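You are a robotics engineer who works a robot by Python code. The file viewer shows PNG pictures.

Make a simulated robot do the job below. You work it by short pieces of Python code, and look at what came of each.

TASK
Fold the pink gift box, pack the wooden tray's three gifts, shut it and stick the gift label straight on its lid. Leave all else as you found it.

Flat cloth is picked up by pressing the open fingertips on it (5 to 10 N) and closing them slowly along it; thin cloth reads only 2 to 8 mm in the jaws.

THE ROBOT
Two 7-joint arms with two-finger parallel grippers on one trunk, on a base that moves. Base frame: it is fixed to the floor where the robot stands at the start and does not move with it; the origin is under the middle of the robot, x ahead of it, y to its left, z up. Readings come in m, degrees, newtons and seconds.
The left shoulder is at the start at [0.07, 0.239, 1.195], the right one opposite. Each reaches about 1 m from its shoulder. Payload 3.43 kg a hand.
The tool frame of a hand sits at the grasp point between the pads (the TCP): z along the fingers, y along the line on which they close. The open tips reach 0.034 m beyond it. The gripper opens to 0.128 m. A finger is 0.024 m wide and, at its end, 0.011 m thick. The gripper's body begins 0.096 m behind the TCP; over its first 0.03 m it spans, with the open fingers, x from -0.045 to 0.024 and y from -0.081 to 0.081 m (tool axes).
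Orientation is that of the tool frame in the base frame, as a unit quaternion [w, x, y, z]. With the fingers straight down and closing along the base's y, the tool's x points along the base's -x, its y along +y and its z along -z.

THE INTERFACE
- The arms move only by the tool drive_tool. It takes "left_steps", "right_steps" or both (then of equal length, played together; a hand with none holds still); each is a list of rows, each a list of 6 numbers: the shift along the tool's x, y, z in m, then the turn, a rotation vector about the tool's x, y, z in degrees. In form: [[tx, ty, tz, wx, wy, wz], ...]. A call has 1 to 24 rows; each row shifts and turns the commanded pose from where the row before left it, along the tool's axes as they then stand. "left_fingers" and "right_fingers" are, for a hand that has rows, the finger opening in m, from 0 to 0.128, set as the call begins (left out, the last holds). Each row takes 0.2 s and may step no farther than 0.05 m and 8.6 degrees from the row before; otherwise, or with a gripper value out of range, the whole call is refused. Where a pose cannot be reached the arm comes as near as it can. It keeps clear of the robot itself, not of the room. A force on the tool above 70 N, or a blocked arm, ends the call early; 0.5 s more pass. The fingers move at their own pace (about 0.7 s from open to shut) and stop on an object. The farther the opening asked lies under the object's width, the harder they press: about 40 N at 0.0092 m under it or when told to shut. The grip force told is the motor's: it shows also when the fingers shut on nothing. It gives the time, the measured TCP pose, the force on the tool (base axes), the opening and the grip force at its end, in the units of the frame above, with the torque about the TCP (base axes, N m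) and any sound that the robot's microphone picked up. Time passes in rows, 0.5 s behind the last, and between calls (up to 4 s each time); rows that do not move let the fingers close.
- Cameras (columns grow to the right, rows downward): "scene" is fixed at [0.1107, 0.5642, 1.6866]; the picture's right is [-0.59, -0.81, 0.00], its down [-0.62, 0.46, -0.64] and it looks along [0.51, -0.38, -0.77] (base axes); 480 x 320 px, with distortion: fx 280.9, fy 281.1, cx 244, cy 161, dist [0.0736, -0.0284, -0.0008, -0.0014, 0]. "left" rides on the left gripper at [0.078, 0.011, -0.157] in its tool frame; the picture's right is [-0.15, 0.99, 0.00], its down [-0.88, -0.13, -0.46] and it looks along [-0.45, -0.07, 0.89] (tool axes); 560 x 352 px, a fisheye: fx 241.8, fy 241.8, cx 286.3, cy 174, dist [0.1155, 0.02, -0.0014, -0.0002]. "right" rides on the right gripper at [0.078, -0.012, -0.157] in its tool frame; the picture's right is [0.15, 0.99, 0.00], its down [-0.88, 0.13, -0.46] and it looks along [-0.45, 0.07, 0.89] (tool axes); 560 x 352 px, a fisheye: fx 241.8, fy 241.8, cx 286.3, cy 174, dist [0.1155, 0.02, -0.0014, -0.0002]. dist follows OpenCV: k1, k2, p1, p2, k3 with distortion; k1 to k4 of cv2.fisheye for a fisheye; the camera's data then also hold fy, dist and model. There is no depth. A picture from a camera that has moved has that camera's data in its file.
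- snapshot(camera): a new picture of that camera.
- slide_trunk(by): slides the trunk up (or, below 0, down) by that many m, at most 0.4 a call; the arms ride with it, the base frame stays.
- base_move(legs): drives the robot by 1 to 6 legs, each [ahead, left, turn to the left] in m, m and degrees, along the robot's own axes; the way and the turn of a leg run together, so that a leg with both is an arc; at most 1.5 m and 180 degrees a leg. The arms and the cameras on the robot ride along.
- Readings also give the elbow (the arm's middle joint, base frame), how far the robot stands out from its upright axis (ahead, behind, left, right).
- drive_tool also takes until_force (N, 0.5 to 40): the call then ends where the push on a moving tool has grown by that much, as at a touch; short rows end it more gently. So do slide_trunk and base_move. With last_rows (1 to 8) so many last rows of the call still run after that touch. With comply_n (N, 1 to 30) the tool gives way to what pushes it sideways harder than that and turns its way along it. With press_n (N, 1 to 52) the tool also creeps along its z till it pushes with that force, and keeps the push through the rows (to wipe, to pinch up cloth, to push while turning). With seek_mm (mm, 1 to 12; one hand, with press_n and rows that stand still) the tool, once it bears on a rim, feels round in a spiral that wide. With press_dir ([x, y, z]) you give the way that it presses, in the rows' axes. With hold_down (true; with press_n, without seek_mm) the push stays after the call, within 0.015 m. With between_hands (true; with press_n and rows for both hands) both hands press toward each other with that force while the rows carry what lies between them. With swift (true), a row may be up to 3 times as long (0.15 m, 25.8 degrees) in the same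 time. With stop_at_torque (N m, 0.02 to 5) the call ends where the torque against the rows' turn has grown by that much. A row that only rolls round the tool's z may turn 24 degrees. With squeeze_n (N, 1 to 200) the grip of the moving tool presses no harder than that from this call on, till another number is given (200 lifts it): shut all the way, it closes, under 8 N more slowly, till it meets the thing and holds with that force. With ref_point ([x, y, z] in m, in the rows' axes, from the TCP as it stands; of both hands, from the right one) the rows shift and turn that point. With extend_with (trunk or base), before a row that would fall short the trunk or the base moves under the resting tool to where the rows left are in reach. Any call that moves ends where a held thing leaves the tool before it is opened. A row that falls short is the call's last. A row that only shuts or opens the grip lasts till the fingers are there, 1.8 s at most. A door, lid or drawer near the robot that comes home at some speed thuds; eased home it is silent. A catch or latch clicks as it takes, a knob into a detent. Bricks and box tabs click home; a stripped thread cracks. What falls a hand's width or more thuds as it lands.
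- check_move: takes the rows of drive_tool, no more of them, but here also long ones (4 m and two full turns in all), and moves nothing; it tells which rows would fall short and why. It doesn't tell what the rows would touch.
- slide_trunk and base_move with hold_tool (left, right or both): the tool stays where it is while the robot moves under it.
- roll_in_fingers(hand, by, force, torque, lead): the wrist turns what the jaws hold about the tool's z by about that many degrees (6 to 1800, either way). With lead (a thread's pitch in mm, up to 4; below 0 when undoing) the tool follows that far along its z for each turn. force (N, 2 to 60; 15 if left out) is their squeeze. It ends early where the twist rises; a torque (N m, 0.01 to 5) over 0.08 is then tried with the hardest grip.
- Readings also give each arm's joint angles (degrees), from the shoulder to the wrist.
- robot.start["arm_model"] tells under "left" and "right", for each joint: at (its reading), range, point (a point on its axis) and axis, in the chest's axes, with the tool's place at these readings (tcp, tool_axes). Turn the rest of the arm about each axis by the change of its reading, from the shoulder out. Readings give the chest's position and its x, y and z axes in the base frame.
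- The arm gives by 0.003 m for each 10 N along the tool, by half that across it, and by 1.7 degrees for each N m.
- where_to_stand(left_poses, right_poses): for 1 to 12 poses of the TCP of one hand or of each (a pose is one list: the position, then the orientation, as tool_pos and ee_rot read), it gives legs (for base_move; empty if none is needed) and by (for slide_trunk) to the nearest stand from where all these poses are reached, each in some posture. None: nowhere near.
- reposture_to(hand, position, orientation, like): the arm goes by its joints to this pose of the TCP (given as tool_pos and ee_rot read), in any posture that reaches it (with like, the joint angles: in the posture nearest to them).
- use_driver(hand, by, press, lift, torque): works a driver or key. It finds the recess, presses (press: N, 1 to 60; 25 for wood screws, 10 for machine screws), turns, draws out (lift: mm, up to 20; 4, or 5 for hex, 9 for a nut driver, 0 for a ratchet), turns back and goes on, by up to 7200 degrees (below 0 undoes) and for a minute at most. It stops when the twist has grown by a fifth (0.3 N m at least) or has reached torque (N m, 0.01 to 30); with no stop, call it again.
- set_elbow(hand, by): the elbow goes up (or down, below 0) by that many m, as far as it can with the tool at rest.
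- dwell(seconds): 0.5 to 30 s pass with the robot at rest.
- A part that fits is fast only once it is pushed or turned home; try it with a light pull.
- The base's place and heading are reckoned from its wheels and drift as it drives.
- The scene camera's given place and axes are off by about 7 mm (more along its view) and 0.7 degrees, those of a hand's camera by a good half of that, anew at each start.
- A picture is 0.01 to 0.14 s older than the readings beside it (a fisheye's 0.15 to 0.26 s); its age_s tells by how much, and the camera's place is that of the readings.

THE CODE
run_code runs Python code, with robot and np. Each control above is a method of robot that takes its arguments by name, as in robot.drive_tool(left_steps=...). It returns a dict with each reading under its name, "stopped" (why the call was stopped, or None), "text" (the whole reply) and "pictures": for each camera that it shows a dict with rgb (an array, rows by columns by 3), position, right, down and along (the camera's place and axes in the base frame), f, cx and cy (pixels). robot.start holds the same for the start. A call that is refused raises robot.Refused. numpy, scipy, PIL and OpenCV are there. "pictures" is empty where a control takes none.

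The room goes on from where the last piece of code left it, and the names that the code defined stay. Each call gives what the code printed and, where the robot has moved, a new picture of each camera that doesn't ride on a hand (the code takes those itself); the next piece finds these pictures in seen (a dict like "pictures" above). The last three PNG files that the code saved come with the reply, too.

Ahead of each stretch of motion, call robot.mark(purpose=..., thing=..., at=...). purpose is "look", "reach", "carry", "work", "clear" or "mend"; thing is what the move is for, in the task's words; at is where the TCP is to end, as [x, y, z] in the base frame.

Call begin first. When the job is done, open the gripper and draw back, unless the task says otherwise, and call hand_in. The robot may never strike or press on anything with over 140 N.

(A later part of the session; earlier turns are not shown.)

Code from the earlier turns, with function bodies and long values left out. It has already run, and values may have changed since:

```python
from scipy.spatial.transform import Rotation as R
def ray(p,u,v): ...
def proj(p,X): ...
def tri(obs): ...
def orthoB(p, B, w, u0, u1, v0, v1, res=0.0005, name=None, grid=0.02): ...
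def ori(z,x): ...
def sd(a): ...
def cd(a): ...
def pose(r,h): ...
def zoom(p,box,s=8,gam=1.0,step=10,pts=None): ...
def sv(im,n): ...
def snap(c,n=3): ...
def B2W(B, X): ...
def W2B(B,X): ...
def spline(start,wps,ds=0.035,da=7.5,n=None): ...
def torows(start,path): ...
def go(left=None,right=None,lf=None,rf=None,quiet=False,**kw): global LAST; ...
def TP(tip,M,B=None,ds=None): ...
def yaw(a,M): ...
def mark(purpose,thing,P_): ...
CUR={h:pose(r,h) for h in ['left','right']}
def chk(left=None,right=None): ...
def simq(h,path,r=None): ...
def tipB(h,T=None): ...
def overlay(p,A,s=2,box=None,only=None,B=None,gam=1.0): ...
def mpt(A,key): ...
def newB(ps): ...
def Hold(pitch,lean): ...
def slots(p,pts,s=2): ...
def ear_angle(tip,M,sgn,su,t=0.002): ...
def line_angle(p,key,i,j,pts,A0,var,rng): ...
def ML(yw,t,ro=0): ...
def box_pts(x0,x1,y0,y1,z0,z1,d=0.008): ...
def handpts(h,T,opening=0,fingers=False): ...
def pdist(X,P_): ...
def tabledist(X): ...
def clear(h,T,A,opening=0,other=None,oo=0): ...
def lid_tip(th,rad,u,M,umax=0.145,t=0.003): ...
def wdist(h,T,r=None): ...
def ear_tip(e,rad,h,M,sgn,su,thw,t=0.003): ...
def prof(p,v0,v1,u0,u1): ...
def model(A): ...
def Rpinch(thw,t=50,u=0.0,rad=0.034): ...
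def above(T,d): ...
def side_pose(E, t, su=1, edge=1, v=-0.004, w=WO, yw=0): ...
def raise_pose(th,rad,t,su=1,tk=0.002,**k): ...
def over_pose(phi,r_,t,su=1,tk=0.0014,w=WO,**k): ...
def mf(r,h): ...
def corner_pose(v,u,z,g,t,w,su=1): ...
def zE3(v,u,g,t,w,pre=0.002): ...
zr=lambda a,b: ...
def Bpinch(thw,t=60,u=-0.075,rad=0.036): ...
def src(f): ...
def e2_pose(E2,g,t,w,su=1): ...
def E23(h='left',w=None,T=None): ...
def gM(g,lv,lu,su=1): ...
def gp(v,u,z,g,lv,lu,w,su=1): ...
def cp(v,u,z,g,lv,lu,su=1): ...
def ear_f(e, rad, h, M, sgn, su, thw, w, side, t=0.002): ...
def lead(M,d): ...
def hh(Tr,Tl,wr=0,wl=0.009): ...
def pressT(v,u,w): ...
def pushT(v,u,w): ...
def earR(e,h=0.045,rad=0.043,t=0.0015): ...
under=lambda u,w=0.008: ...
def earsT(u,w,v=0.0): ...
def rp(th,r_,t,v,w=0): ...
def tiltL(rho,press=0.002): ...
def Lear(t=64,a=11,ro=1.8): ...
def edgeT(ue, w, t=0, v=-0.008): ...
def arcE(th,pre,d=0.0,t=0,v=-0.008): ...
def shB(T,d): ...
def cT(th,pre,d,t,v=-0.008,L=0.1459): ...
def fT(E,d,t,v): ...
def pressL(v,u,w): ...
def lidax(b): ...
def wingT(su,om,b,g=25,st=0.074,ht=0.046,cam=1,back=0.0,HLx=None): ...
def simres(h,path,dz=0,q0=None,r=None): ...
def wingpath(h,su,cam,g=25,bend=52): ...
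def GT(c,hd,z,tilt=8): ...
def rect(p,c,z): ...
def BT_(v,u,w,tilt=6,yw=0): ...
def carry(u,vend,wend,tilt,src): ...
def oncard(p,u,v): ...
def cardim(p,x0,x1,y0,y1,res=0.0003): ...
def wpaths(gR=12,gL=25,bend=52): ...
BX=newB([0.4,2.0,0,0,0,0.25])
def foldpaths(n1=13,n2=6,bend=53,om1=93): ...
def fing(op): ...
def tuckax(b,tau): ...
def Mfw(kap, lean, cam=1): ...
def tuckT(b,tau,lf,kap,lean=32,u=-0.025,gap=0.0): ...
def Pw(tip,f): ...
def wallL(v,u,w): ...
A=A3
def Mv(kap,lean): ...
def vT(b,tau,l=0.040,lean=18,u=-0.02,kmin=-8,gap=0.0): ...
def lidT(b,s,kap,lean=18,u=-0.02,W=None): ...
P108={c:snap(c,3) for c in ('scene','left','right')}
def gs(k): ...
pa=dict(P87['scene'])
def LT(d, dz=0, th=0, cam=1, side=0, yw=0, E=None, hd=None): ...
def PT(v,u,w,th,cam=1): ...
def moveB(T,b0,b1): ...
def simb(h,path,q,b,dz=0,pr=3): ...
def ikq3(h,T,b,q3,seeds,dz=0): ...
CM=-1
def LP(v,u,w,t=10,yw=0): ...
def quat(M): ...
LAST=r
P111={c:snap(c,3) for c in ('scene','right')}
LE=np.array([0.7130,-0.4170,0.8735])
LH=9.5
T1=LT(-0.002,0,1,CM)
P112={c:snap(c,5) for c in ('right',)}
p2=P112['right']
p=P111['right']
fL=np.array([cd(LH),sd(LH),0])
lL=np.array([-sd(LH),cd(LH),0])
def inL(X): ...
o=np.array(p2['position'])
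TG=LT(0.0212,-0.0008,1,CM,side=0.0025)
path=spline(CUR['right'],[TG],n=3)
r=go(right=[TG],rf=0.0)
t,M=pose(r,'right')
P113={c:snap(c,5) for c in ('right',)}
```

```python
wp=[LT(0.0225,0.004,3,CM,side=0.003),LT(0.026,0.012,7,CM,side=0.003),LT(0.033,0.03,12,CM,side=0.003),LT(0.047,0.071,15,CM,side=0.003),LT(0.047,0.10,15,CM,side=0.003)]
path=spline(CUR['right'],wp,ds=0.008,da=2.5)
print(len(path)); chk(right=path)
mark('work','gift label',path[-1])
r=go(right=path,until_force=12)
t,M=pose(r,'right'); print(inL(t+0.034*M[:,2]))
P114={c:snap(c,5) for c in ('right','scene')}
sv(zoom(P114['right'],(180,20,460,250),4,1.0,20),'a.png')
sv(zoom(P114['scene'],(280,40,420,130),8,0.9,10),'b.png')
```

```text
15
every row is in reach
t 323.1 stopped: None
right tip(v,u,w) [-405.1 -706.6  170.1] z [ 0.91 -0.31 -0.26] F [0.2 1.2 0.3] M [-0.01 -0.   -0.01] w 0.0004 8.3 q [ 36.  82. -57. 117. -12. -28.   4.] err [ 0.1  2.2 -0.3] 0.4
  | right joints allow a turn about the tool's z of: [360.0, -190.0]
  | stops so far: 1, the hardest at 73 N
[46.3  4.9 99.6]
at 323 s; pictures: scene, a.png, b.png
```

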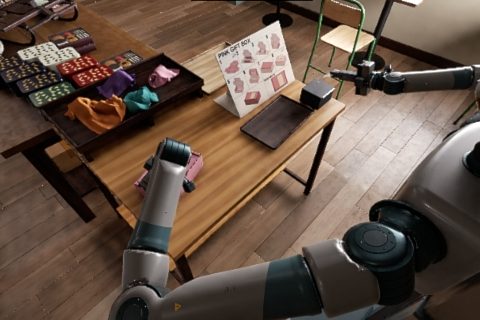

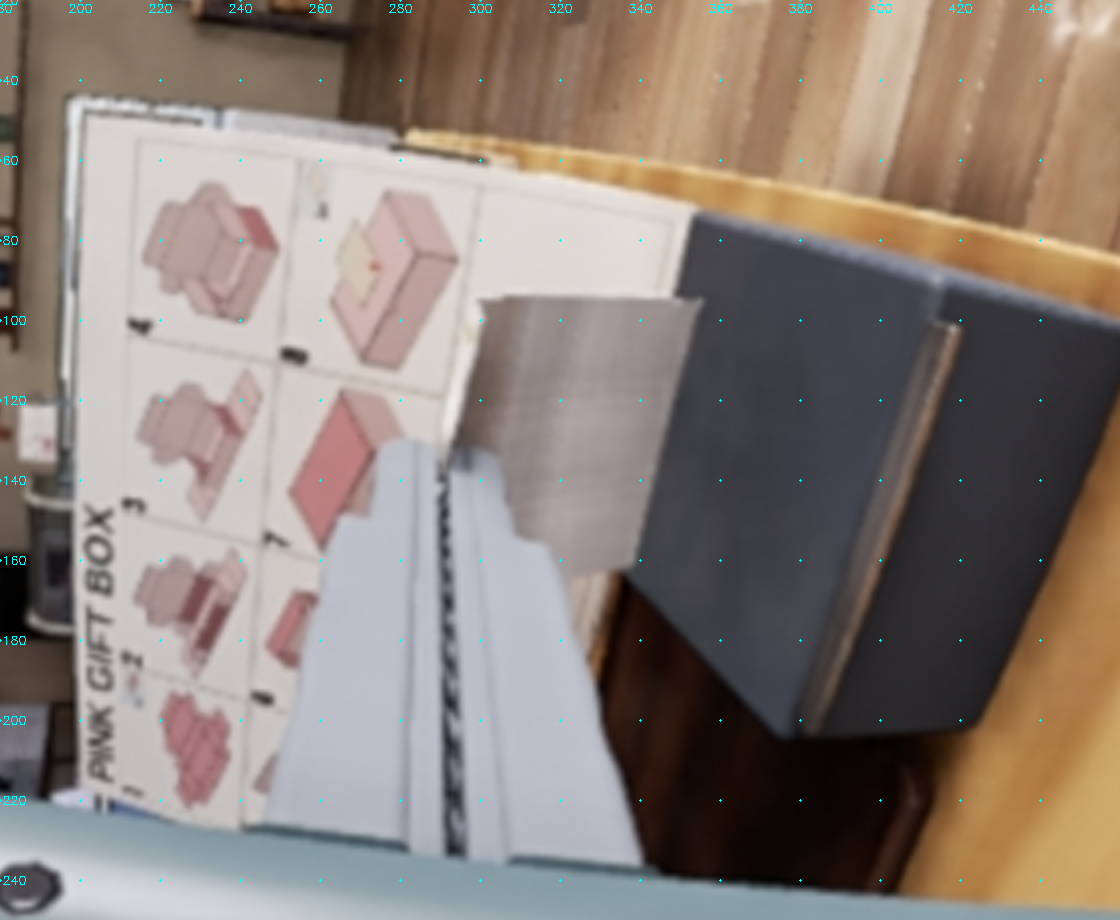

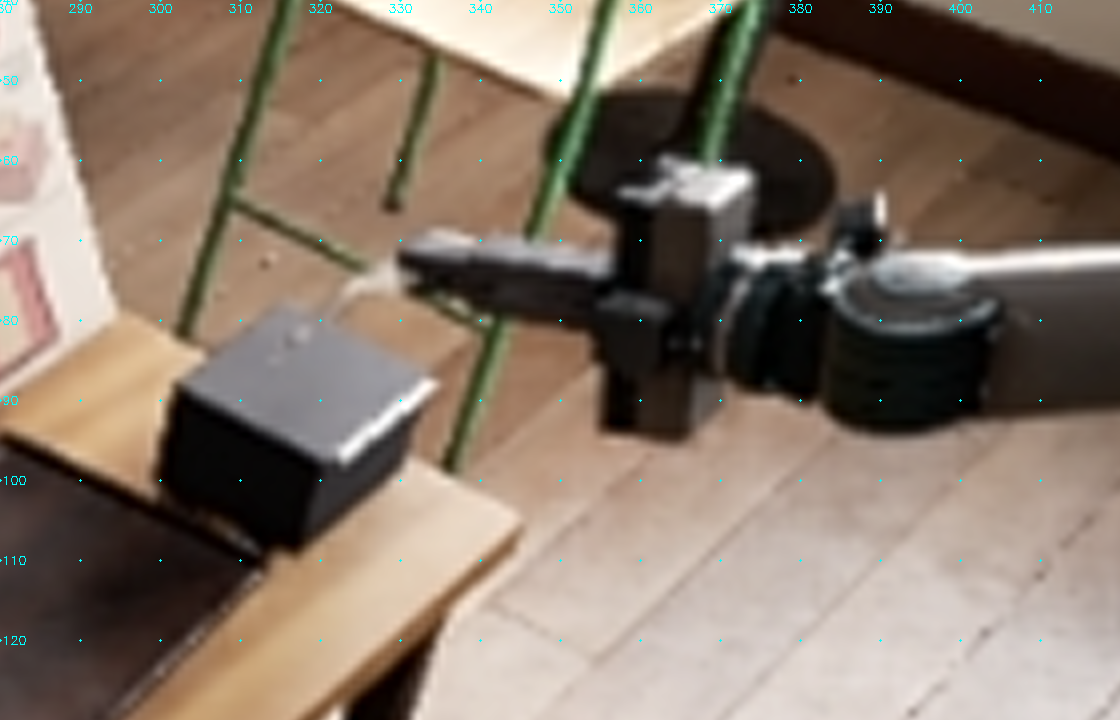

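```python
p=P114['right']; t,M=pose(LAST,'right'); o=np.array(p['position']); tip=t+0.034*M[:,2]
sv(zoom(p,(270,80,370,180),10,1.0,5),'a.png')
def atx(p,T,u,v,x):
    t,M=T; o=np.array(p['position']); d=ray(p,u,v); s=(x-(o-t)@M[:,0])/(d@M[:,0]); X=o+s*d; return X
for nm,u,v,x in [('FR',356,94.3,0.040),('FL',338.5,161.3,-0.037),('NR',299,94,0.040)]:
    X=atx(p,(t,M),u,v,x); print(nm,'tool',np.round(M.T@(X-tip)*1000,1),'rel tip world',np.round([(X-tip)@fL*1000,(X-tip)[2]*1000],1), 'scene px',np.round(proj(P114['scene'],X),1))
# fit far edge: width 0.077, parallel to tool x
from scipy.optimize import least_squares
def f(a):
    x0,y,z=a; P_=[tip+M@np.array([x0+s*0.0383,y,z]) for s in (1,-1)]
    return (proj(p,P_)-[[356,94.3],[338.5,161.3]]).ravel()
s=least_squares(f,[0,0.05,0.07]); print(np.round(s.x*1000,1),np.round(s.fun,1))
```

```text
FR tool [40.  70.5 91.5] rel tip world [ 69.5 -92. ] scene px [[319.2  80.2]]
FL tool [-37.   65.4  76.1] rel tip world [ 56.4 -83.2] scene px [[312.5  86.7]]
NR tool [40.   2.5 13.6] rel tip world [12.2 -5.9] scene px [[334.1  69.1]]
[ 3.9 63.8 69.7] [-0.2 -0.   0.2  0.1]
at 323 s; pictures: a.png
```

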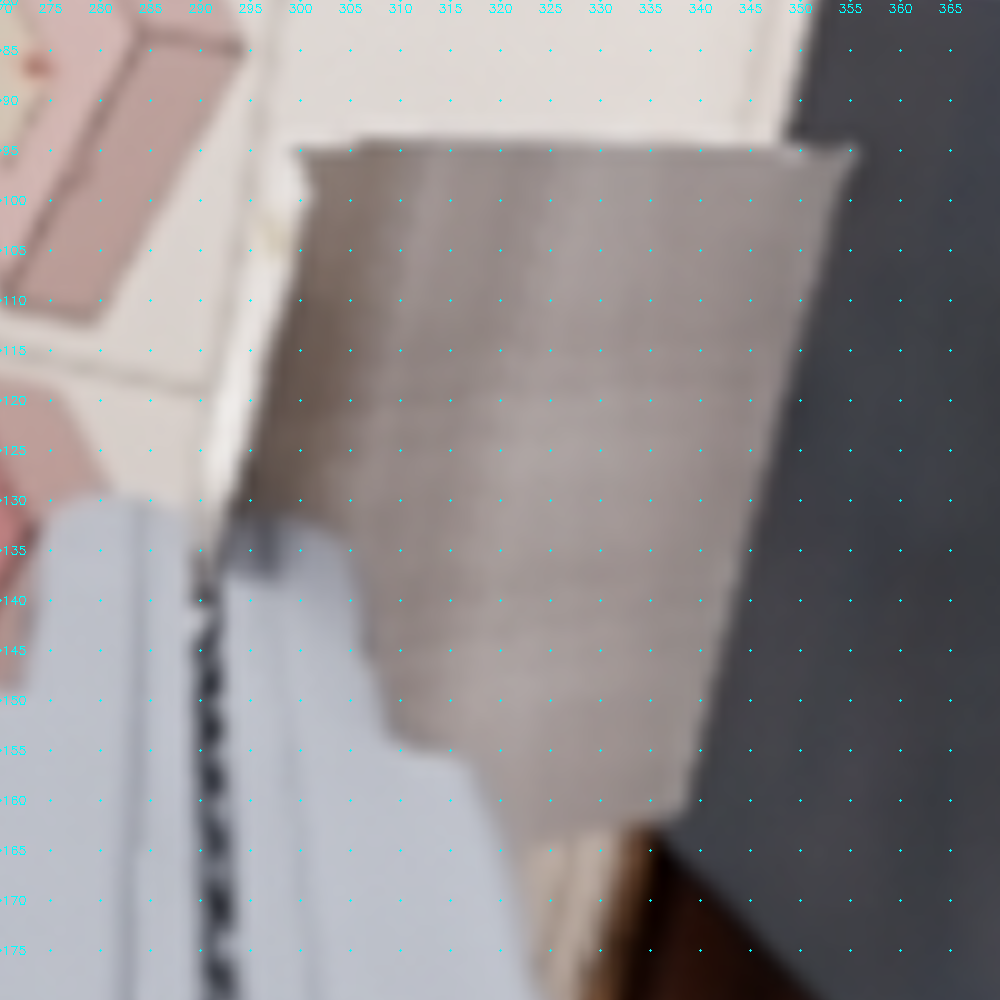

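```python
from scipy.optimize import minimize
def elast(th0,k,Lf=0.099,h=None,N=30,a0=None):
    # heavy elastica, k=(Lf/Lg)^3; angles below the horizontal; optional floor h below the clamp
    ds=1/N
    def pts(a): return np.cumsum(np.cos(a))*ds*Lf,np.cumsum(np.sin(a))*ds*Lf
    def E(a):
        d=np.diff(np.r_[np.radians(th0),a]); wgt=np.r_[2,np.ones(N-1)]
        y=np.cumsum(np.sin(a))*ds; ym=y-np.sin(a)*ds/2
        return 0.5*np.sum(wgt*d**2)/ds-k*np.sum(ym)*ds
    cons=[] if h is None else [dict(type='ineq',fun=lambda a:(h-pts(a)[1])*100)]
    s=minimize(E,np.full(N,np.radians(th0)) if a0 is None else a0,constraints=cons,method='SLSQP',options=dict(maxiter=400,ftol=1e-10))
    return pts(s.x)+(s.x,)
for k in (6,8,10,12):
    x,y,_=elast(15,k); x8,y8,_=elast(8,k); print(k,round(x[-1],4),round(y[-1],4),'| 8deg',round(x8[-1],4),round(y8[-1],4))
HOV=PT(-0.003,-0.02,0.172,8,CM)
def ease(start,wps,n,k=0.25):
    dense=spline(start,wps,n=200); t=np.linspace(0,1,n+1)[1:]
    tt=np.linspace(0,1,1001); vel=np.minimum(1,np.minimum(tt,1-tt)/k+0.15); s=np.cumsum(vel); s=(s-s[0])/(s[-1]-s[0])
    return [dense[max(0,int(round(x*200))-1)] for x in np.interp(t,tt,s)]
pr_=ease(CUR['right'],[LT(0.035,0.105,12,CM,side=0.12,yw=3),PT(-0.04,-0.30,0.18,8,CM),HOV],24,0.2)
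print(np.round(np.linalg.norm(np.array(torows(CUR['right'],pr_))[:,:3],axis=1),3))
LH0=BT_(0.03,0.085,0.15,10)
pl=[CUR['left']]*10+ease(CUR['left'],[LH0],10)+[LH0]*4
chk(left=pl,right=pr_); simq('right',pr_)
for i in (15,18,21,23): print(clear('right',pr_[i],A,0,pl[i],0.034))
```

```text
6 0.069 0.0686 | 8deg 0.0741 0.0625
8 0.0617 0.0745 | 8deg 0.0665 0.0696
10 0.0556 0.0785 | 8deg 0.0601 0.0745
12 0.0506 0.0814 | 8deg 0.0548 0.0779
[0.013 0.018 0.03  0.033 0.04  0.04  0.037 0.043 0.044 0.045 0.041 0.044
 0.043 0.041 0.036 0.039 0.04  0.041 0.038 0.043 0.04  0.028 0.023 0.009]
every row is in reach
2 [ 35.  79. -57. 124. -14. -35.   3.] 0.0 elb [-0.97 -0.65  0.32]
5 [ 40.  67. -61. 129. -12. -47.  -7.] 0.0 elb [-0.9  -0.64  0.26]
8 [ 48.  51. -65. 122.  -8. -51. -16.] 0.0 elb [-0.79 -0.62  0.21]
11 [ 54.  35. -68. 107.  -7. -48. -19.] 0.0 elb [-0.68 -0.57  0.19]
14 [ 58.  21. -70.  93.  -9. -43. -21.] 0.0 elb [-0.59 -0.5   0.19]
17 [ 58.   7. -71.  84. -13. -47. -20.] 0.0 elb [-0.53 -0.41  0.18]
20 [ 57.  -6. -73.  77. -19. -53. -19.] 0.0 elb [-0.5  -0.32  0.17]
23 [ 56. -12. -74.  73. -22. -55. -18.] 0.0 elb [-0.49 -0.27  0.17]
body: table 127 oR 169 F 171 | fing: table 172 oR 187 F 191 | hands 273
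body: F 89 oR 89 FR 89 | fing: oR 106 iR 110 FR 111 | hands 162
body: F 84 lid 88 tuck 88 | fing: lid 93 tuck 94 F 97 | hands 87
body: F 86 lid 89 tuck 89 | fing: lid 91 tuck 93 F 95 | hands 60
at 323 s; pictures: scene
```

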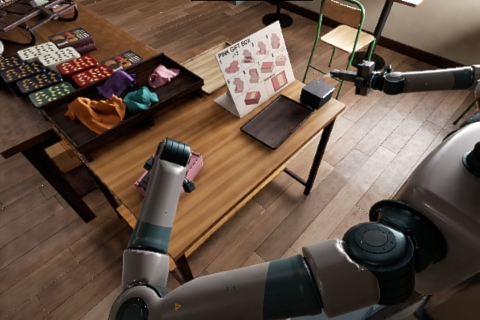

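```python
HOV=PT(0.002,-0.018,0.174,8,CM)
pr_=ease(CUR['right'],[LT(0.035,0.110,12,CM,side=0.12,yw=3),PT(-0.04,-0.30,0.186,8,CM),PT(-0.005,-0.08,0.183,8,CM),HOV],24,0.2)
print(np.linalg.norm(np.array(torows(CUR['right'],pr_))[:,:3],axis=1).max())
LH0=BT_(0.035,0.085,0.15,10)
pl=[CUR['left']]*10+ease(CUR['left'],[LH0],10)+[LH0]*4
mark('carry','gift label',HOV)
r=go(left=pl,right=pr_,lf=0.034)
P115={c:snap(c,5) for c in ('right','left','scene')}
sv(overlay(P115['right'],A,2,only=['lid','F']),'a.png')
sv(overlay(P115['left'],A,2,only=['lid','F']),'b.png')
```

```text
0.04530079195033213
t 329.1 stopped: None
left tip(v,u,w) [ 35.2  83.  151.7] z [ 0.18 -0.01 -0.98] F [-0.8 -0.2  0.4] M [-0.05 -0.02  0.02] w 0.0337 0.0 q [  75.   43.  -58.   74.   65. -101.   48.] err [ 0.1 -1.8  1.7] 0.3
right tip(v,u,w) [  2.6 -18.4 174.4] z [ 0.99 -0.   -0.14] F [0.1 0.  1.5] M [-0.02 -0.01  0.02] w 0.0005 8.1 q [ 57. -12. -75.  74. -22. -56. -17.] err [ 0.6 -0.4  0.5] 0.3
  | left joints allow a turn about the tool's z of: [220.0, -130.0]
  | right joints allow a turn about the tool's z of: [40.0, -210.0]
  | stops so far: 1, the hardest at 73 N
at 329 s; pictures: scene, a.png, b.png
```

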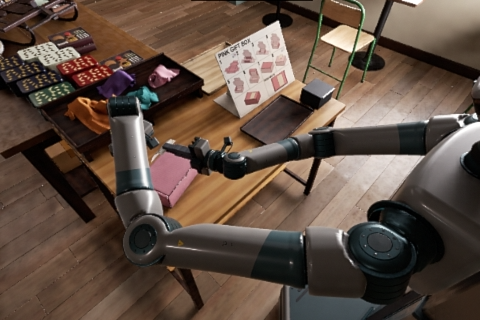

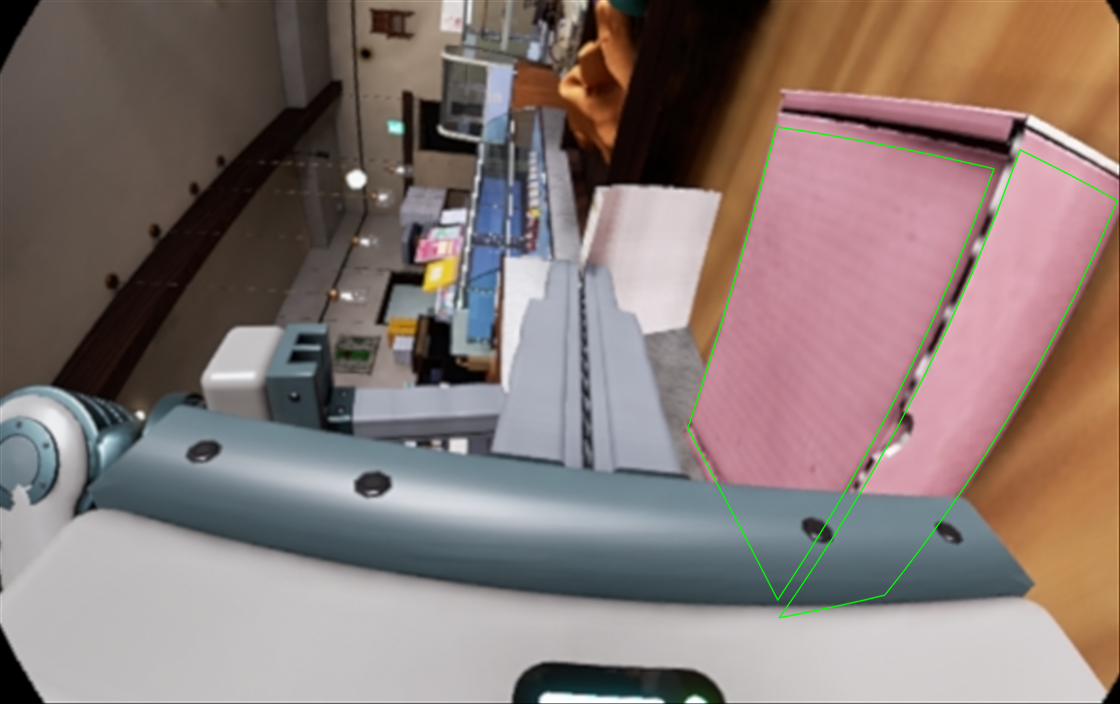

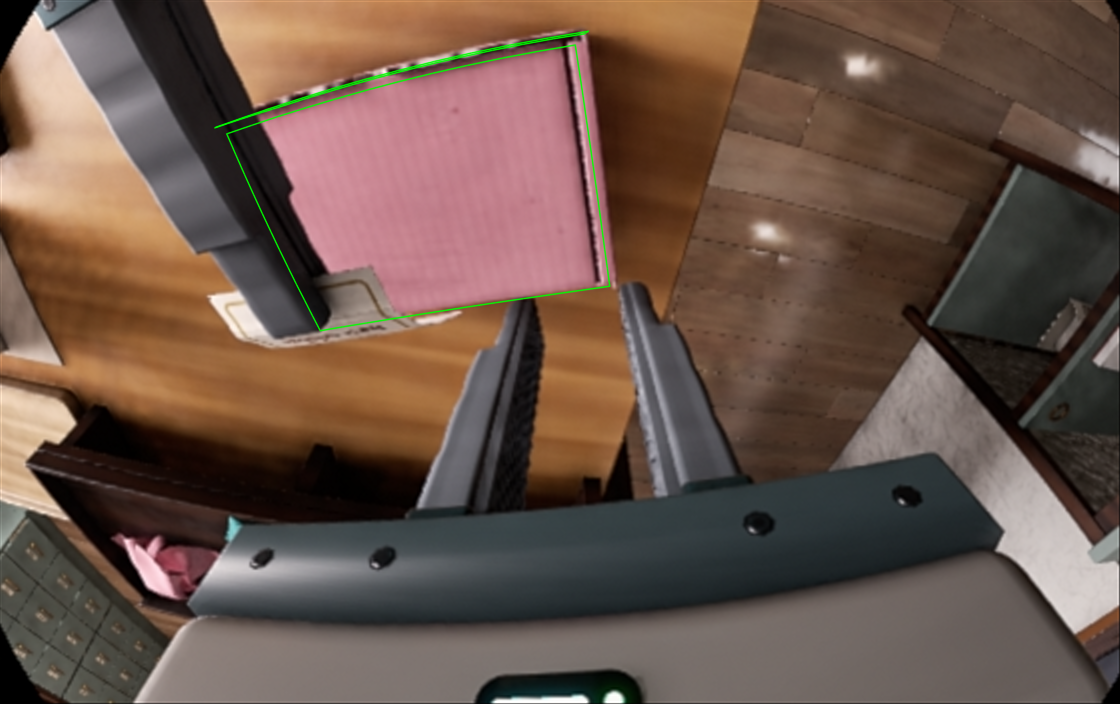

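```python
sv(zoom(P115['right'],(280,30,560,260),5,1.0,10),'a.png')
sv(zoom(P115['left'],(95,5,325,190),6,0.9,10),'b.png')
sv(np.hstack([zoom(P108['scene'],(125,135,215,215),7,0.9,10),zoom(P115['scene'],(125,135,215,215),7,0.9,10)]),'c.png')
print(LAST['robot x, y, heading'],LAST['chest position'],BX)
```

```text
[0.0557, 0.0268, 3.6] [0.0572, 0.0331, 1.1979] (array([0.7813308 , 0.40967539, 0.803     ]), np.float64(0.4917131335692905))
at 329 s; pictures: a.png, b.png, c.png
```

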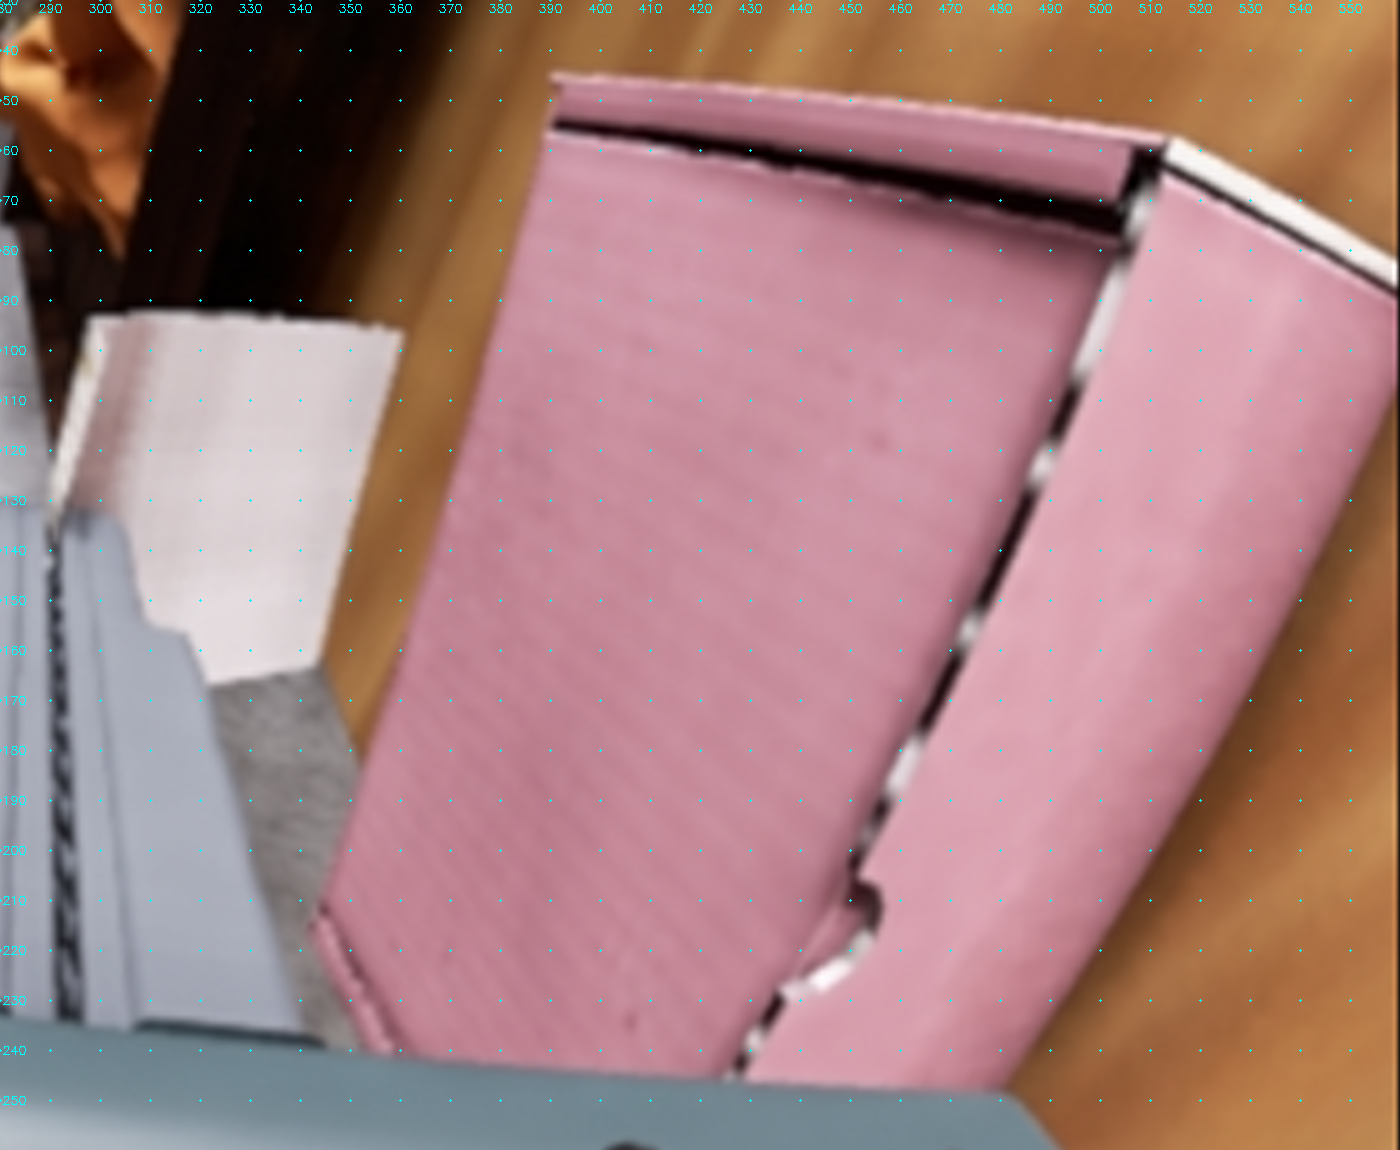

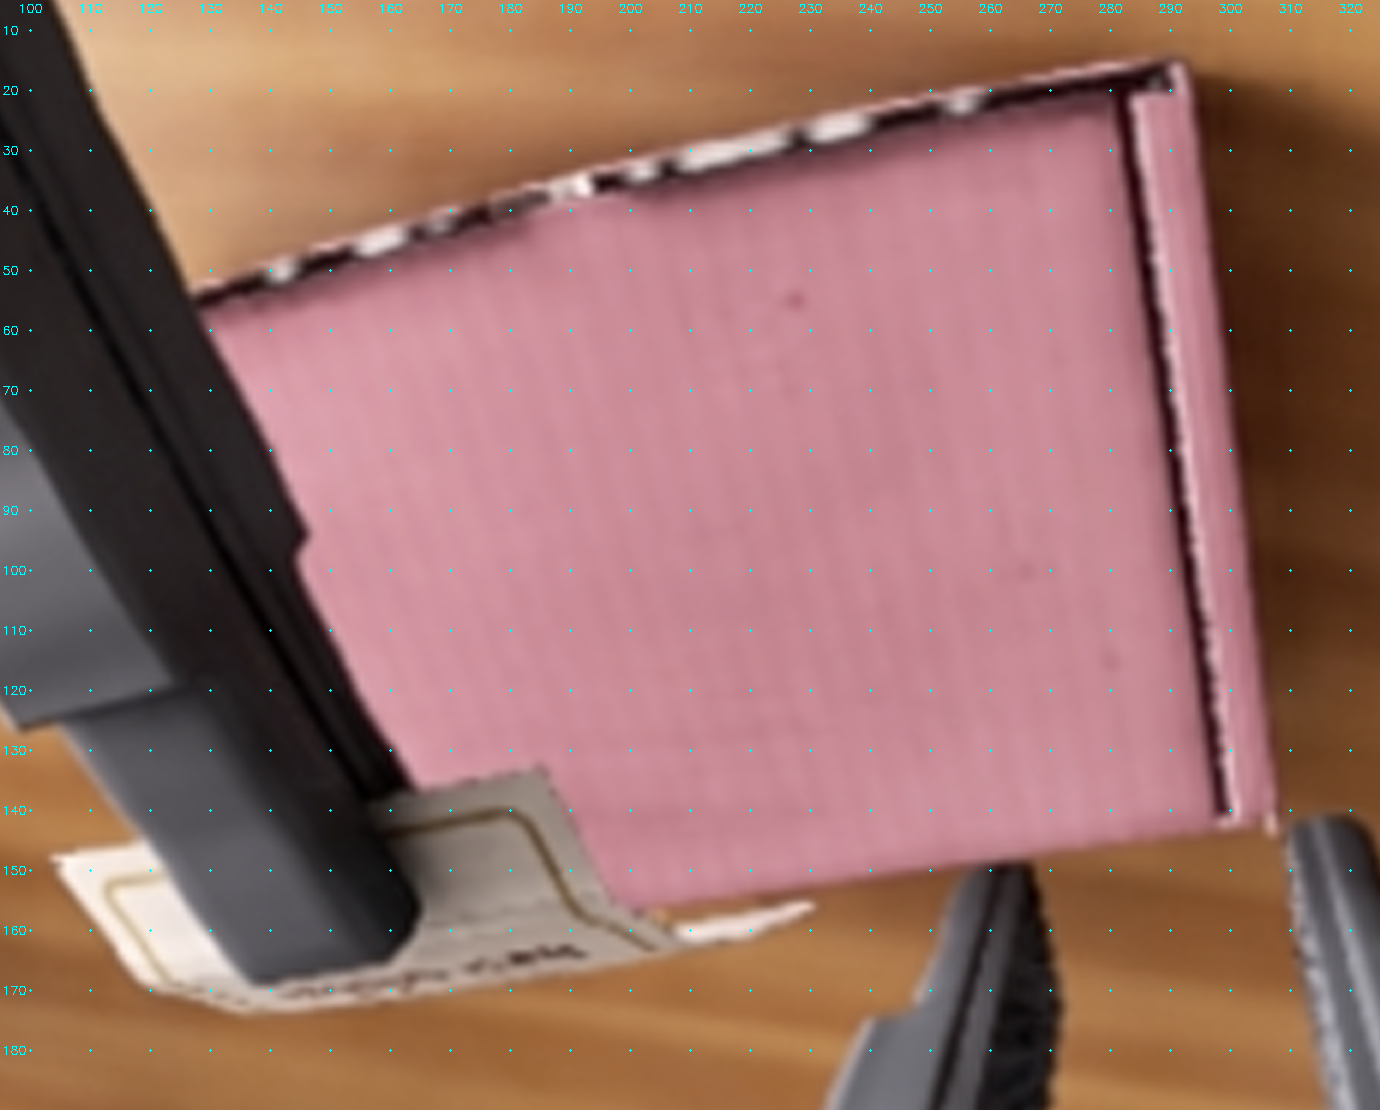

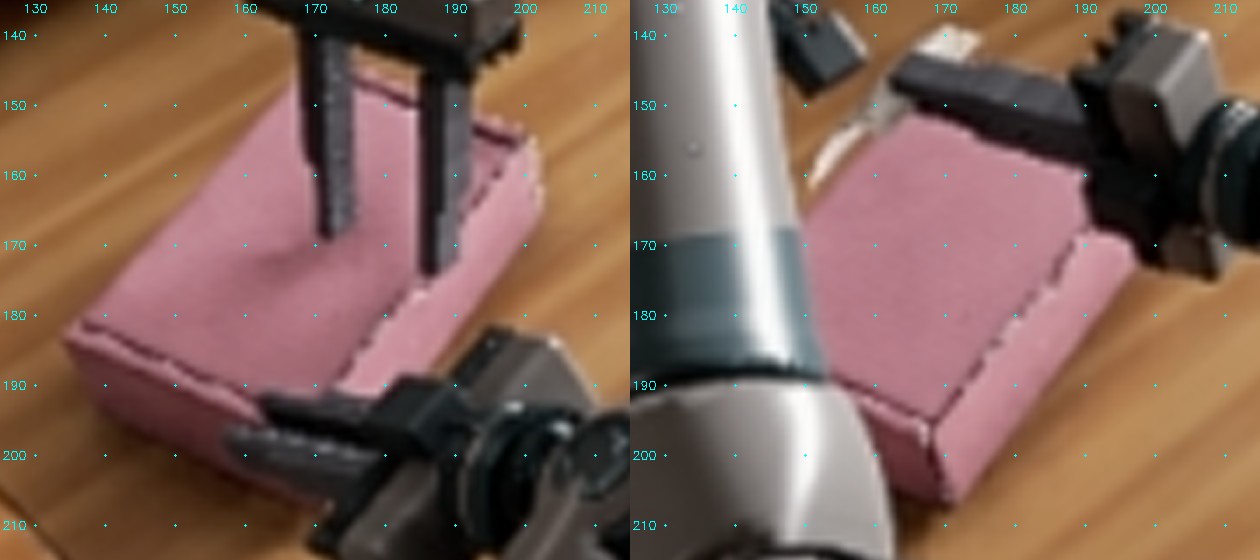

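```python
def fitB(p,pts,lines=(),freez=False):
    def mk(a): return (B2W(BX,[a[0],a[1],0 if freez else a[3]]),BX[1]+a[2])
    def f(a):
        B=mk(a); o=[(proj(p,B2W(B,X))[0]-uv) for X,uv in pts]
        for (Xa,Xb),uvs in lines:
            L=proj(p,B2W(B,np.array(Xa)+np.linspace(0,1,400)[:,None]*(np.array(Xb)-Xa)))
            for uv in uvs:
                d=L-uv; i=min(398,np.argmin(np.hypot(*d.T))); t=L[i+1]-L[i]; o.append([(d[i,0]*t[1]-d[i,1]*t[0])/np.linalg.norm(t)])
        return np.r_[np.concatenate(o),a[3]*100]
    s=least_squares(f,[0,-0.005,0,0],x_scale=0.01,diff_step=None); print('dv,du,dw',np.round(s.x[[0,1,3]]*1000,1),'yaw',round(np.degrees(s.x[2]),2),'res',np.round(s.fun,1)); return mk(s.x)
pR=P115['right']; pL=P115['left']
BR_=fitB(pR,[((0.068,-0.0965,0.0705),(389.5,56.3)),((0.068,0.0965,0.0705),(345.3,211)),((0.069,-0.1083,0.0705),(390,44.7)),((-0.069,-0.1083,0.0705),(513.5,56.8)),((-0.072,0,0.068),(444,217.5))])
BL_=fitB(pL,[((-0.069,0.1083,0.0705),(293,15.5)),((0.069,0.1083,0.0705),(307.7,144)),((0.068,0.0965,0.0705),(297.5,142.5))],[(((0.068,-0.1,0.0705),(0.068,0.1,0.0705)),[(200,156.3),(250,149.5)]),(((-0.072,-0.1,0.068),(-0.072,0.1,0.068)),[(128,53),(180,37.5),(240,22.5)])])
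# label corners: rays taken into each camera's own box frame
def rayB(p,B,u,v):
    Rz=R.from_euler('z',-B[1]).as_matrix(); return W2B(B,np.array(p['position'])),Rz@ray(p,u,v)
def triB(L):
    A_=np.zeros((3,3)); b=np.zeros(3)
    for o,d in L: M=np.eye(3)-np.outer(d,d); A_+=M; b+=M@o
    X=np.linalg.solve(A_,b); return np.round(X*1000,1),[round(np.linalg.norm(np.cross(X-o,d))*1000,1) for o,d in L]
print('FL',triB([rayB(pR,BR_,343.7,163),rayB(pL,BL_,231,155.5)]))
print('NR',triB([rayB(pR,BR_,300,99),rayB(pL,BL_,103.3,147.7)]))
t,M=pose(LAST,'right'); tip=t+0.034*M[:,2]; print('tip in BR',np.round(W2B(BR_,tip)*1000,1),'z',np.round(R.from_euler('z',-BR_[1]).as_matrix()@M,3))
def f(a):
    x0,y,z=a; P_=[tip+M@np.array([x0+s*0.0383,y,z]) for s in (1,-1)]
    return (proj(pR,P_)-[[361,96],[343.7,163]]).ravel()
s=least_squares(f,[0,0.05,0.07]); print(np.round(s.x*1000,1),np.round(s.fun,1),np.round(W2B(BR_,tip+M@s.x)*1000,1))
for nm,uv in (('NL',(186,132.5)),('NR',(103.3,147.7))):
    o,d=rayB(pL,BL_,*uv); w_=W2B(BR_,tip)[2]+0.0005; print(nm,np.round((o+d*(w_-o[2])/d[2])*1000,1))
```

```text
dv,du,dw [-0.5 -5.8  0.9] yaw -0.94 res [-0.8 -0.1 -2.1 -1.7  1.1  0.1 -1.4  0.1  2.6  1.1  0.1]
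dv,du,dw [-2.  -7.1 -1.4] yaw -0.57 res [-0.6  1.3  0.3 -1.4  0.6  0.6 -0.7 -0.1  0.6  0.8 -0.  -0.1]
FL (array([56. , 22.5, 96.4]), [np.float64(1.5), np.float64(1.5)])
NR (array([-13.7, -52.6, 173.8]), [np.float64(1.1), np.float64(1.1)])
tip in BR [  3.3 -12.6 173.4] z [[ 0.014 -0.142  0.99 ]
 [-1.     0.002  0.014]
 [-0.004 -0.99  -0.142]]
[ 1.4 70.9 67.6] [ 0.3  0.1 -0.3 -0.1] [ 60.2 -12.9  93.7]
NL [-11.9  21.6 173.9]
NR [-13.1 -54.  173.9]
at 329 s; pictures: none, as the robot has not moved
```

```python
BXold=BX
BX=(B2W(BXold,[-0.0010,-0.0062,0.0]),BXold[1]+np.radians(-0.72))
print('tip now',np.round(tipB('right',pose(LAST,'right'))*1000,1),'cmd',np.round(tipB('right')*1000,1))
K=11.6; Lf=0.100
x,y,a=elast(8,K,Lf); print(x[-1],y[-1])
tab=[]
for h,th in [(0.079,8),(0.075,8.3),(0.07,8.7),(0.064,9),(0.057,9.5),(0.05,10),(0.043,10.5),(0.036,11),(0.029,11.3),(0.023,11.6),(0.018,11.8),(0.0135,12)]:
    x,y,a=elast(th,K,Lf,h=h,a0=a*0.9); flat=np.sum(y>h-0.0005)/30*Lf
    tab.append((h,th,x[-1])); print(h,th,round(x[-1],4),'on lid',round(flat,3),'end angle',round(np.degrees(a[-1])))
```

```text
tip now [  3.7 -12.2 174.4] cmd [  3.1 -11.8 174. ]
0.05630285416142975 0.07807581850588367
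0.079 8 0.0563 on lid 0.0 end angle 67
0.075 8.3 0.0614 on lid 0.003 end angle 62
0.07 8.7 0.0683 on lid 0.003 end angle 54
0.064 9 0.075 on lid 0.003 end angle 45
0.057 9.5 0.0811 on lid 0.003 end angle 36
0.05 10 0.086 on lid 0.003 end angle 28
0.043 10.5 0.0899 on lid 0.003 end angle 21
0.036 11 0.0929 on lid 0.003 end angle 13
0.029 11.3 0.0951 on lid 0.007 end angle 7
0.023 11.6 0.0965 on lid 0.017 end angle 1
0.018 11.8 0.0976 on lid 0.03 end angle 0
0.0135 12 0.0985 on lid 0.04 end angle 0
at 329 s; pictures: none, as the robot has not moved
```

```python
def layT(h,th,X,u=-0.0168,vf=0.0595): 
    return TP([vf-X,u,0.0702+h],yaw(0.2,ori([cd(th),0,-sd(th)],[0,CM,0])))
path=[layT(0.097,8,0.0563,u=-0.0150),layT(0.089,8,0.0563),layT(0.083,8,0.0563)]+[layT(*x) for x in tab[:6]]
chk(right=path)
mark('carry','gift label',layT(*tab[-1]))
r=go(right=path)
P116={c:snap(c,5) for c in ('right','left')}
sv(overlay(P116['right'],A,4,(260,20,540,260),only=['lid']),'a.png')
sv(overlay(P116['left'],A,6,(95,5,325,190),only=['lid']),'b.png')
```

```text
every row is in reach
t 331.3 stopped: None
right tip(v,u,w) [-27.4 -16.4 120.6] z [ 0.98  0.01 -0.17] F [ 0.3 -0.1 -0.1] M [ 0.02  0.01 -0.01] w 0.0004 7.2 q [ 52. -10. -76.  77. -25. -57. -17.] err [-0.9  0.3  0.4] 0.2
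  | right joints allow a turn about the tool's z of: [50.0, -210.0]
  | stops so far: 1, the hardest at 73 N
at 331 s; pictures: scene, a.png, b.png
```

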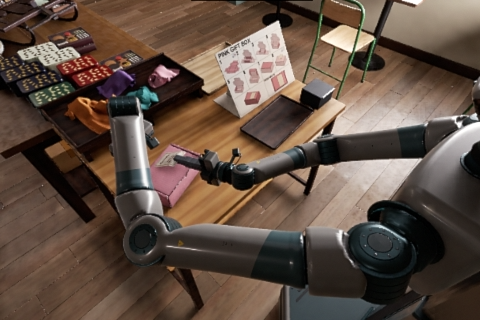

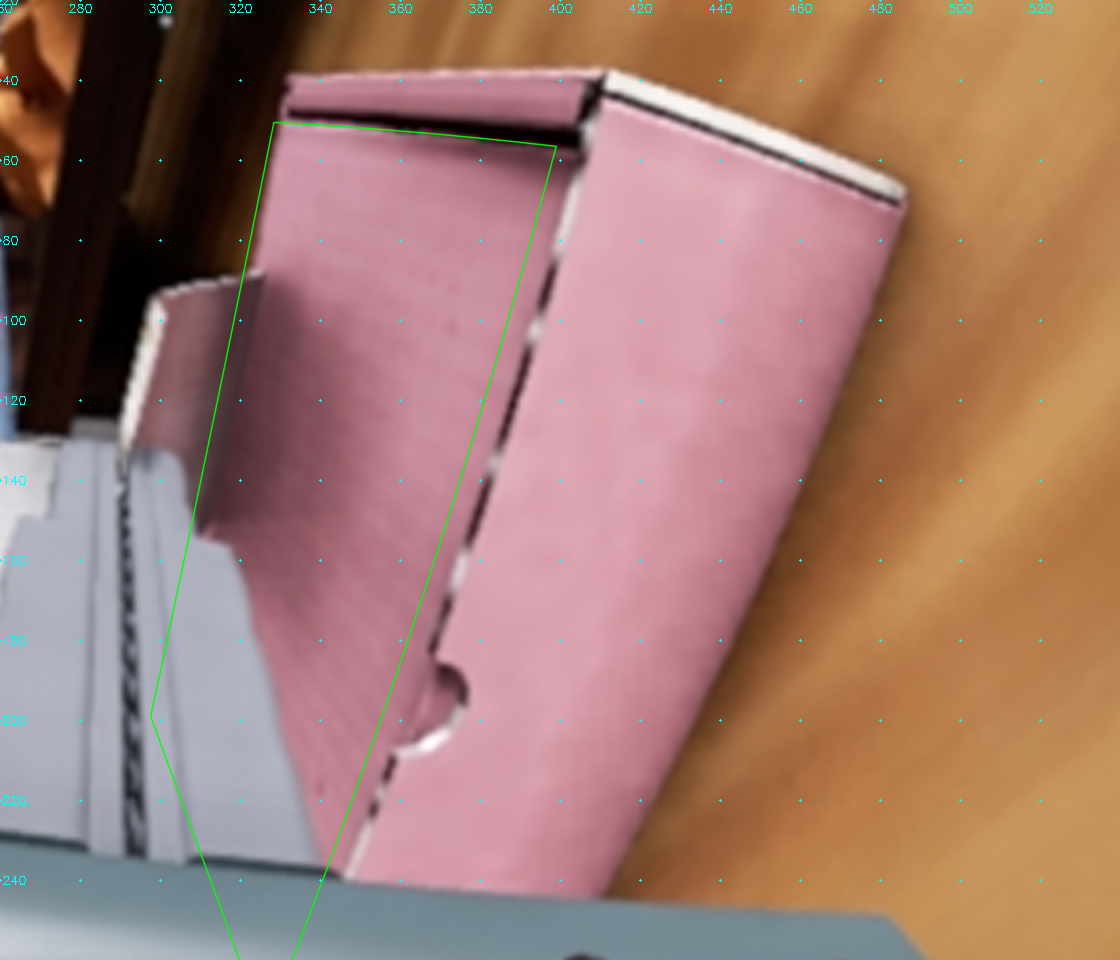

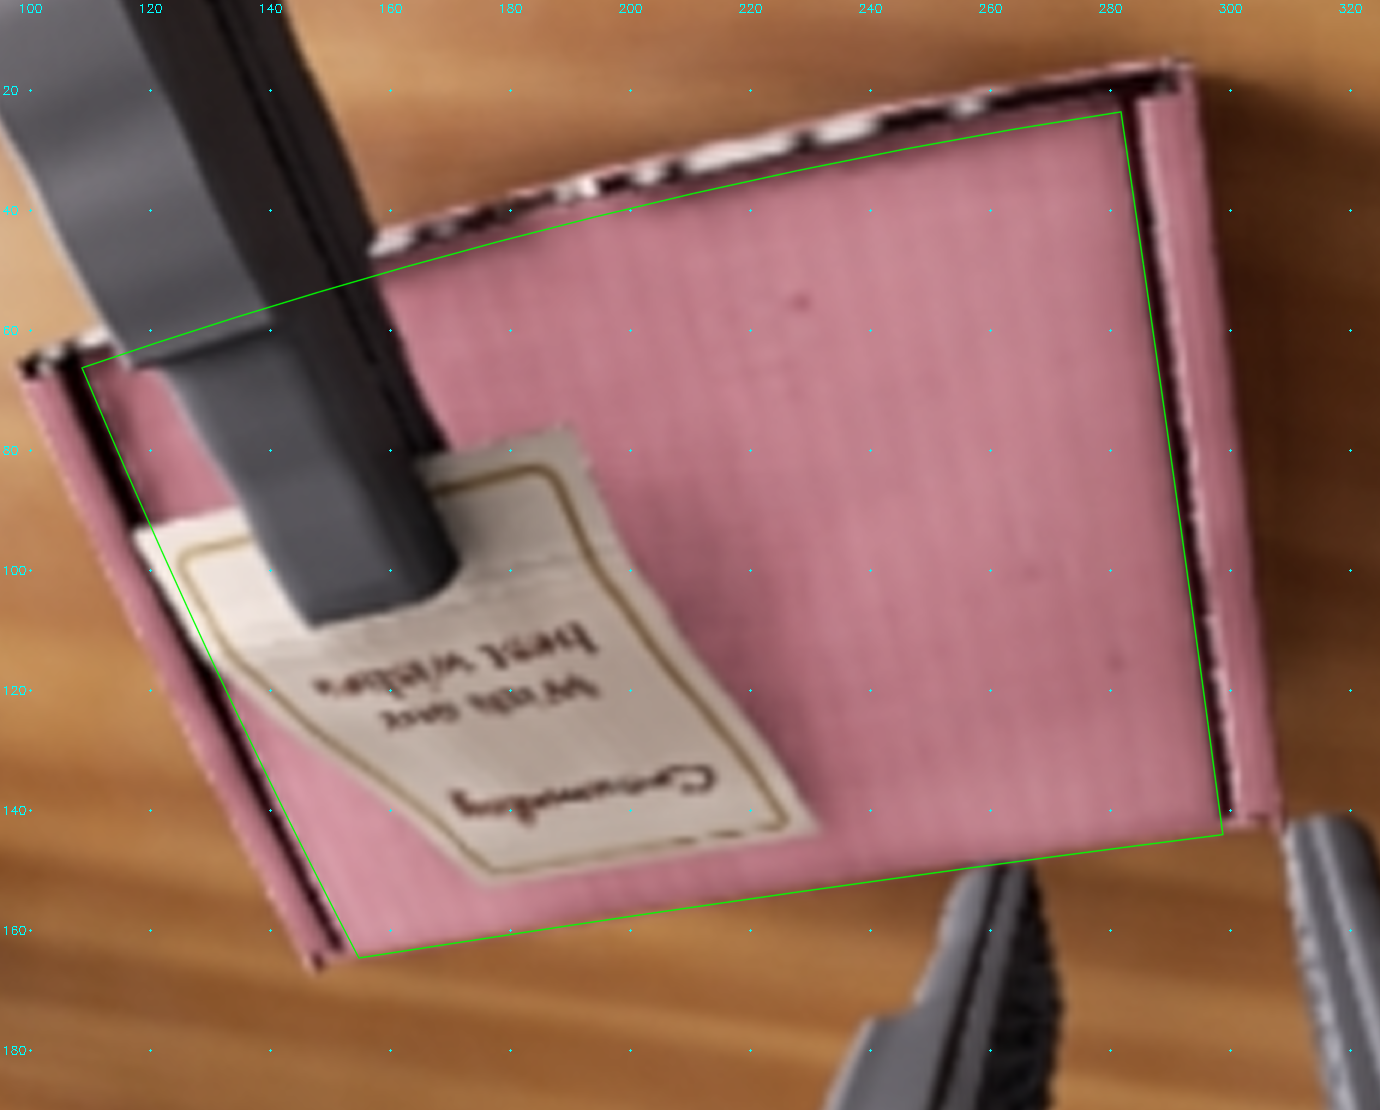

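```python
pL=P116['left']
def onB(p,u,v,w=0.0705,B=None):
    o,d=rayB(p,B or BX,u,v); return (o+d*(w-o[2])/d[2])[:2]*1000
for nm,uv,w in [('label FL',(232,143.7),0.0708),('label FR',(175,152.7),0.0708),('label NL',(190.3,75.3),0.1225),('label NR',(116.8,93.3),0.1225),('box BL',(308.3,143.5),0.0705),('box BR',(147.3,167.3),0.0705),('box FL',(293.8,15),0.0705),('box FR',(97.7,65.3),0.0705),('lid BL',(298.3,142.7),0.0705),('lid BR',(153,164.7),0.0705)]:
    print(nm,np.round(onB(pL,*uv,w),1))
orthoB(pL,BX,0.0705,-0.125,0.125,-0.085,0.085,0.00022,'a.png');
```

```text
label FL [54.2 17.9]
label FR [ 54.4 -58.6]
label NL [-42.2  16.6]
label NR [-43.2 -58.7]
box BL [ 68.  107.9]
box BR [  69.4 -108.8]
box FL [-71.8 108.7]
box FR [ -70.5 -109. ]
lid BL [65.2 96.2]
lid BR [ 66.8 -98.2]
at 331 s; pictures: a.png
```

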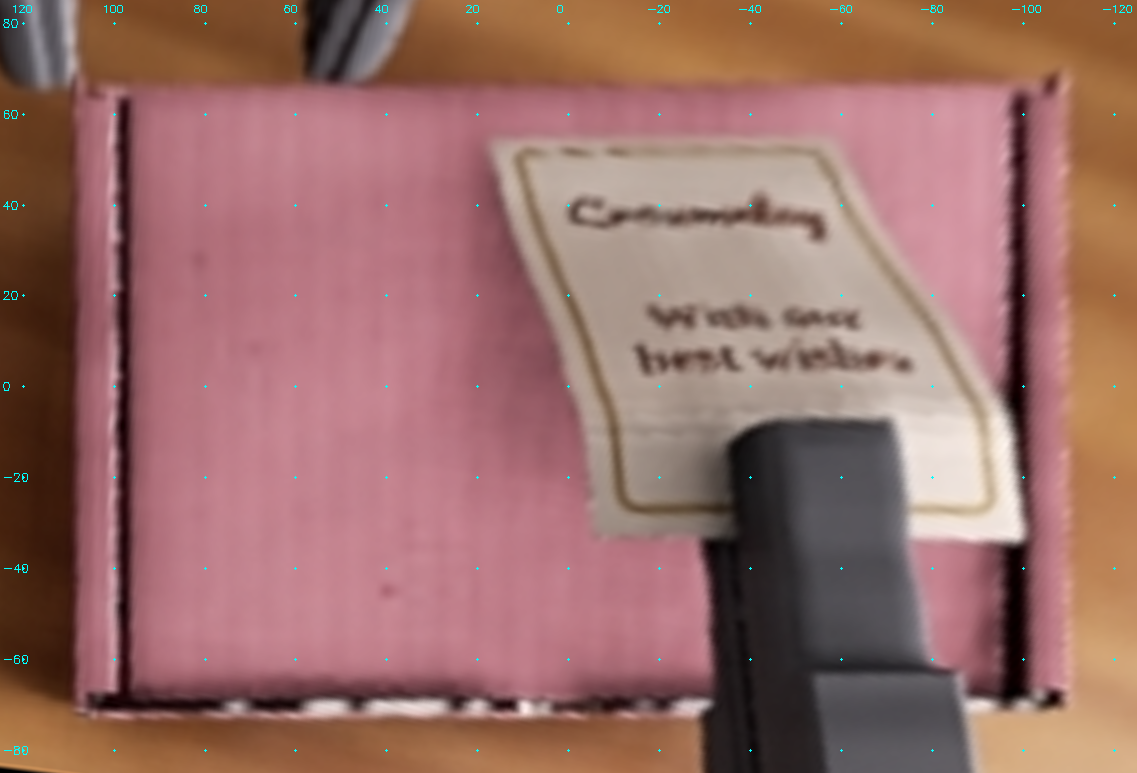

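```python
pr_=[layT(*x,vf=0.0577+0.0015*max(0,1-i/2)) for i,x in enumerate(tab[6:])]
LU=-0.020
LH1=BT_(0.040,LU,0.086,3)
pl=ease(CUR['left'],[BT_(0.043,0.02,0.128,6),LH1],10)
chk(left=pl,right=pr_); simq('left',pl)
for i in (3,5,9): print(clear('left',pl[i],A,0.034,pr_[min(i,5)],0))
mark('carry','gift label',pr_[-1])
r=go(left=pl,right=pr_)
P117={c:snap(c,3) for c in ('right','left')}
sv(zoom(P117['right'],(230,20,450,240),5,1.0,20),'a.png')
sv(overlay(P117['left'],A,2,only=['lid']),'b.png')
```

```text
every row is in reach
2 [  77.   38.  -59.   67.   64. -101.   46.] 0.0 elb [-0.24  0.28  0.33]
5 [  77.   31.  -60.   58.   64. -100.   45.] 0.0 elb [-0.24  0.23  0.33]
8 [ 76.  26. -61.  51.  63. -97.  43.] 0.0 elb [-0.24  0.19  0.32]
9 [ 76.  26. -61.  51.  63. -97.  43.] 0.0 elb [-0.24  0.19  0.32]
body: lid 194 wL 194 oL 194 | fing: lid 67 B 71 wL 72 | hands 76
body: lid 181 wL 182 iL 182 | fing: lid 53 B 57 wL 76 | hands 75
body: lid 145 wR 145 iR 145 | fing: lid 16 B 23 wR 51 | hands 66
t 333.7 stopped: None
left tip(v,u,w) [ 40.5 -20.9  85.8] z [ 0.05 -0.   -1.  ] F [-0.2  1.1 -0.6] M [0.   0.01 0.01] w 0.0337 0.1 q [ 77.  27. -62.  53.  65. -97.  44.] err [ 0.4 -0.9 -0.2] 0.1
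right tip(v,u,w) [-40.2 -16.7  83. ] z [ 0.98  0.   -0.21] F [ 0.5  0.1 -0.3] M [-0.01 -0.    0.01] w 0.0004 8.3 q [ 50.  -9. -78.  77. -25. -58. -16.] err [ 0.7  0.1 -0.5] 0.4
  | left joints allow a turn about the tool's z of: [210.0, -130.0]
  | right joints allow a turn about the tool's z of: [50.0, -220.0]
  | stops so far: 1, the hardest at 73 N
at 334 s; pictures: scene, a.png, b.png
```

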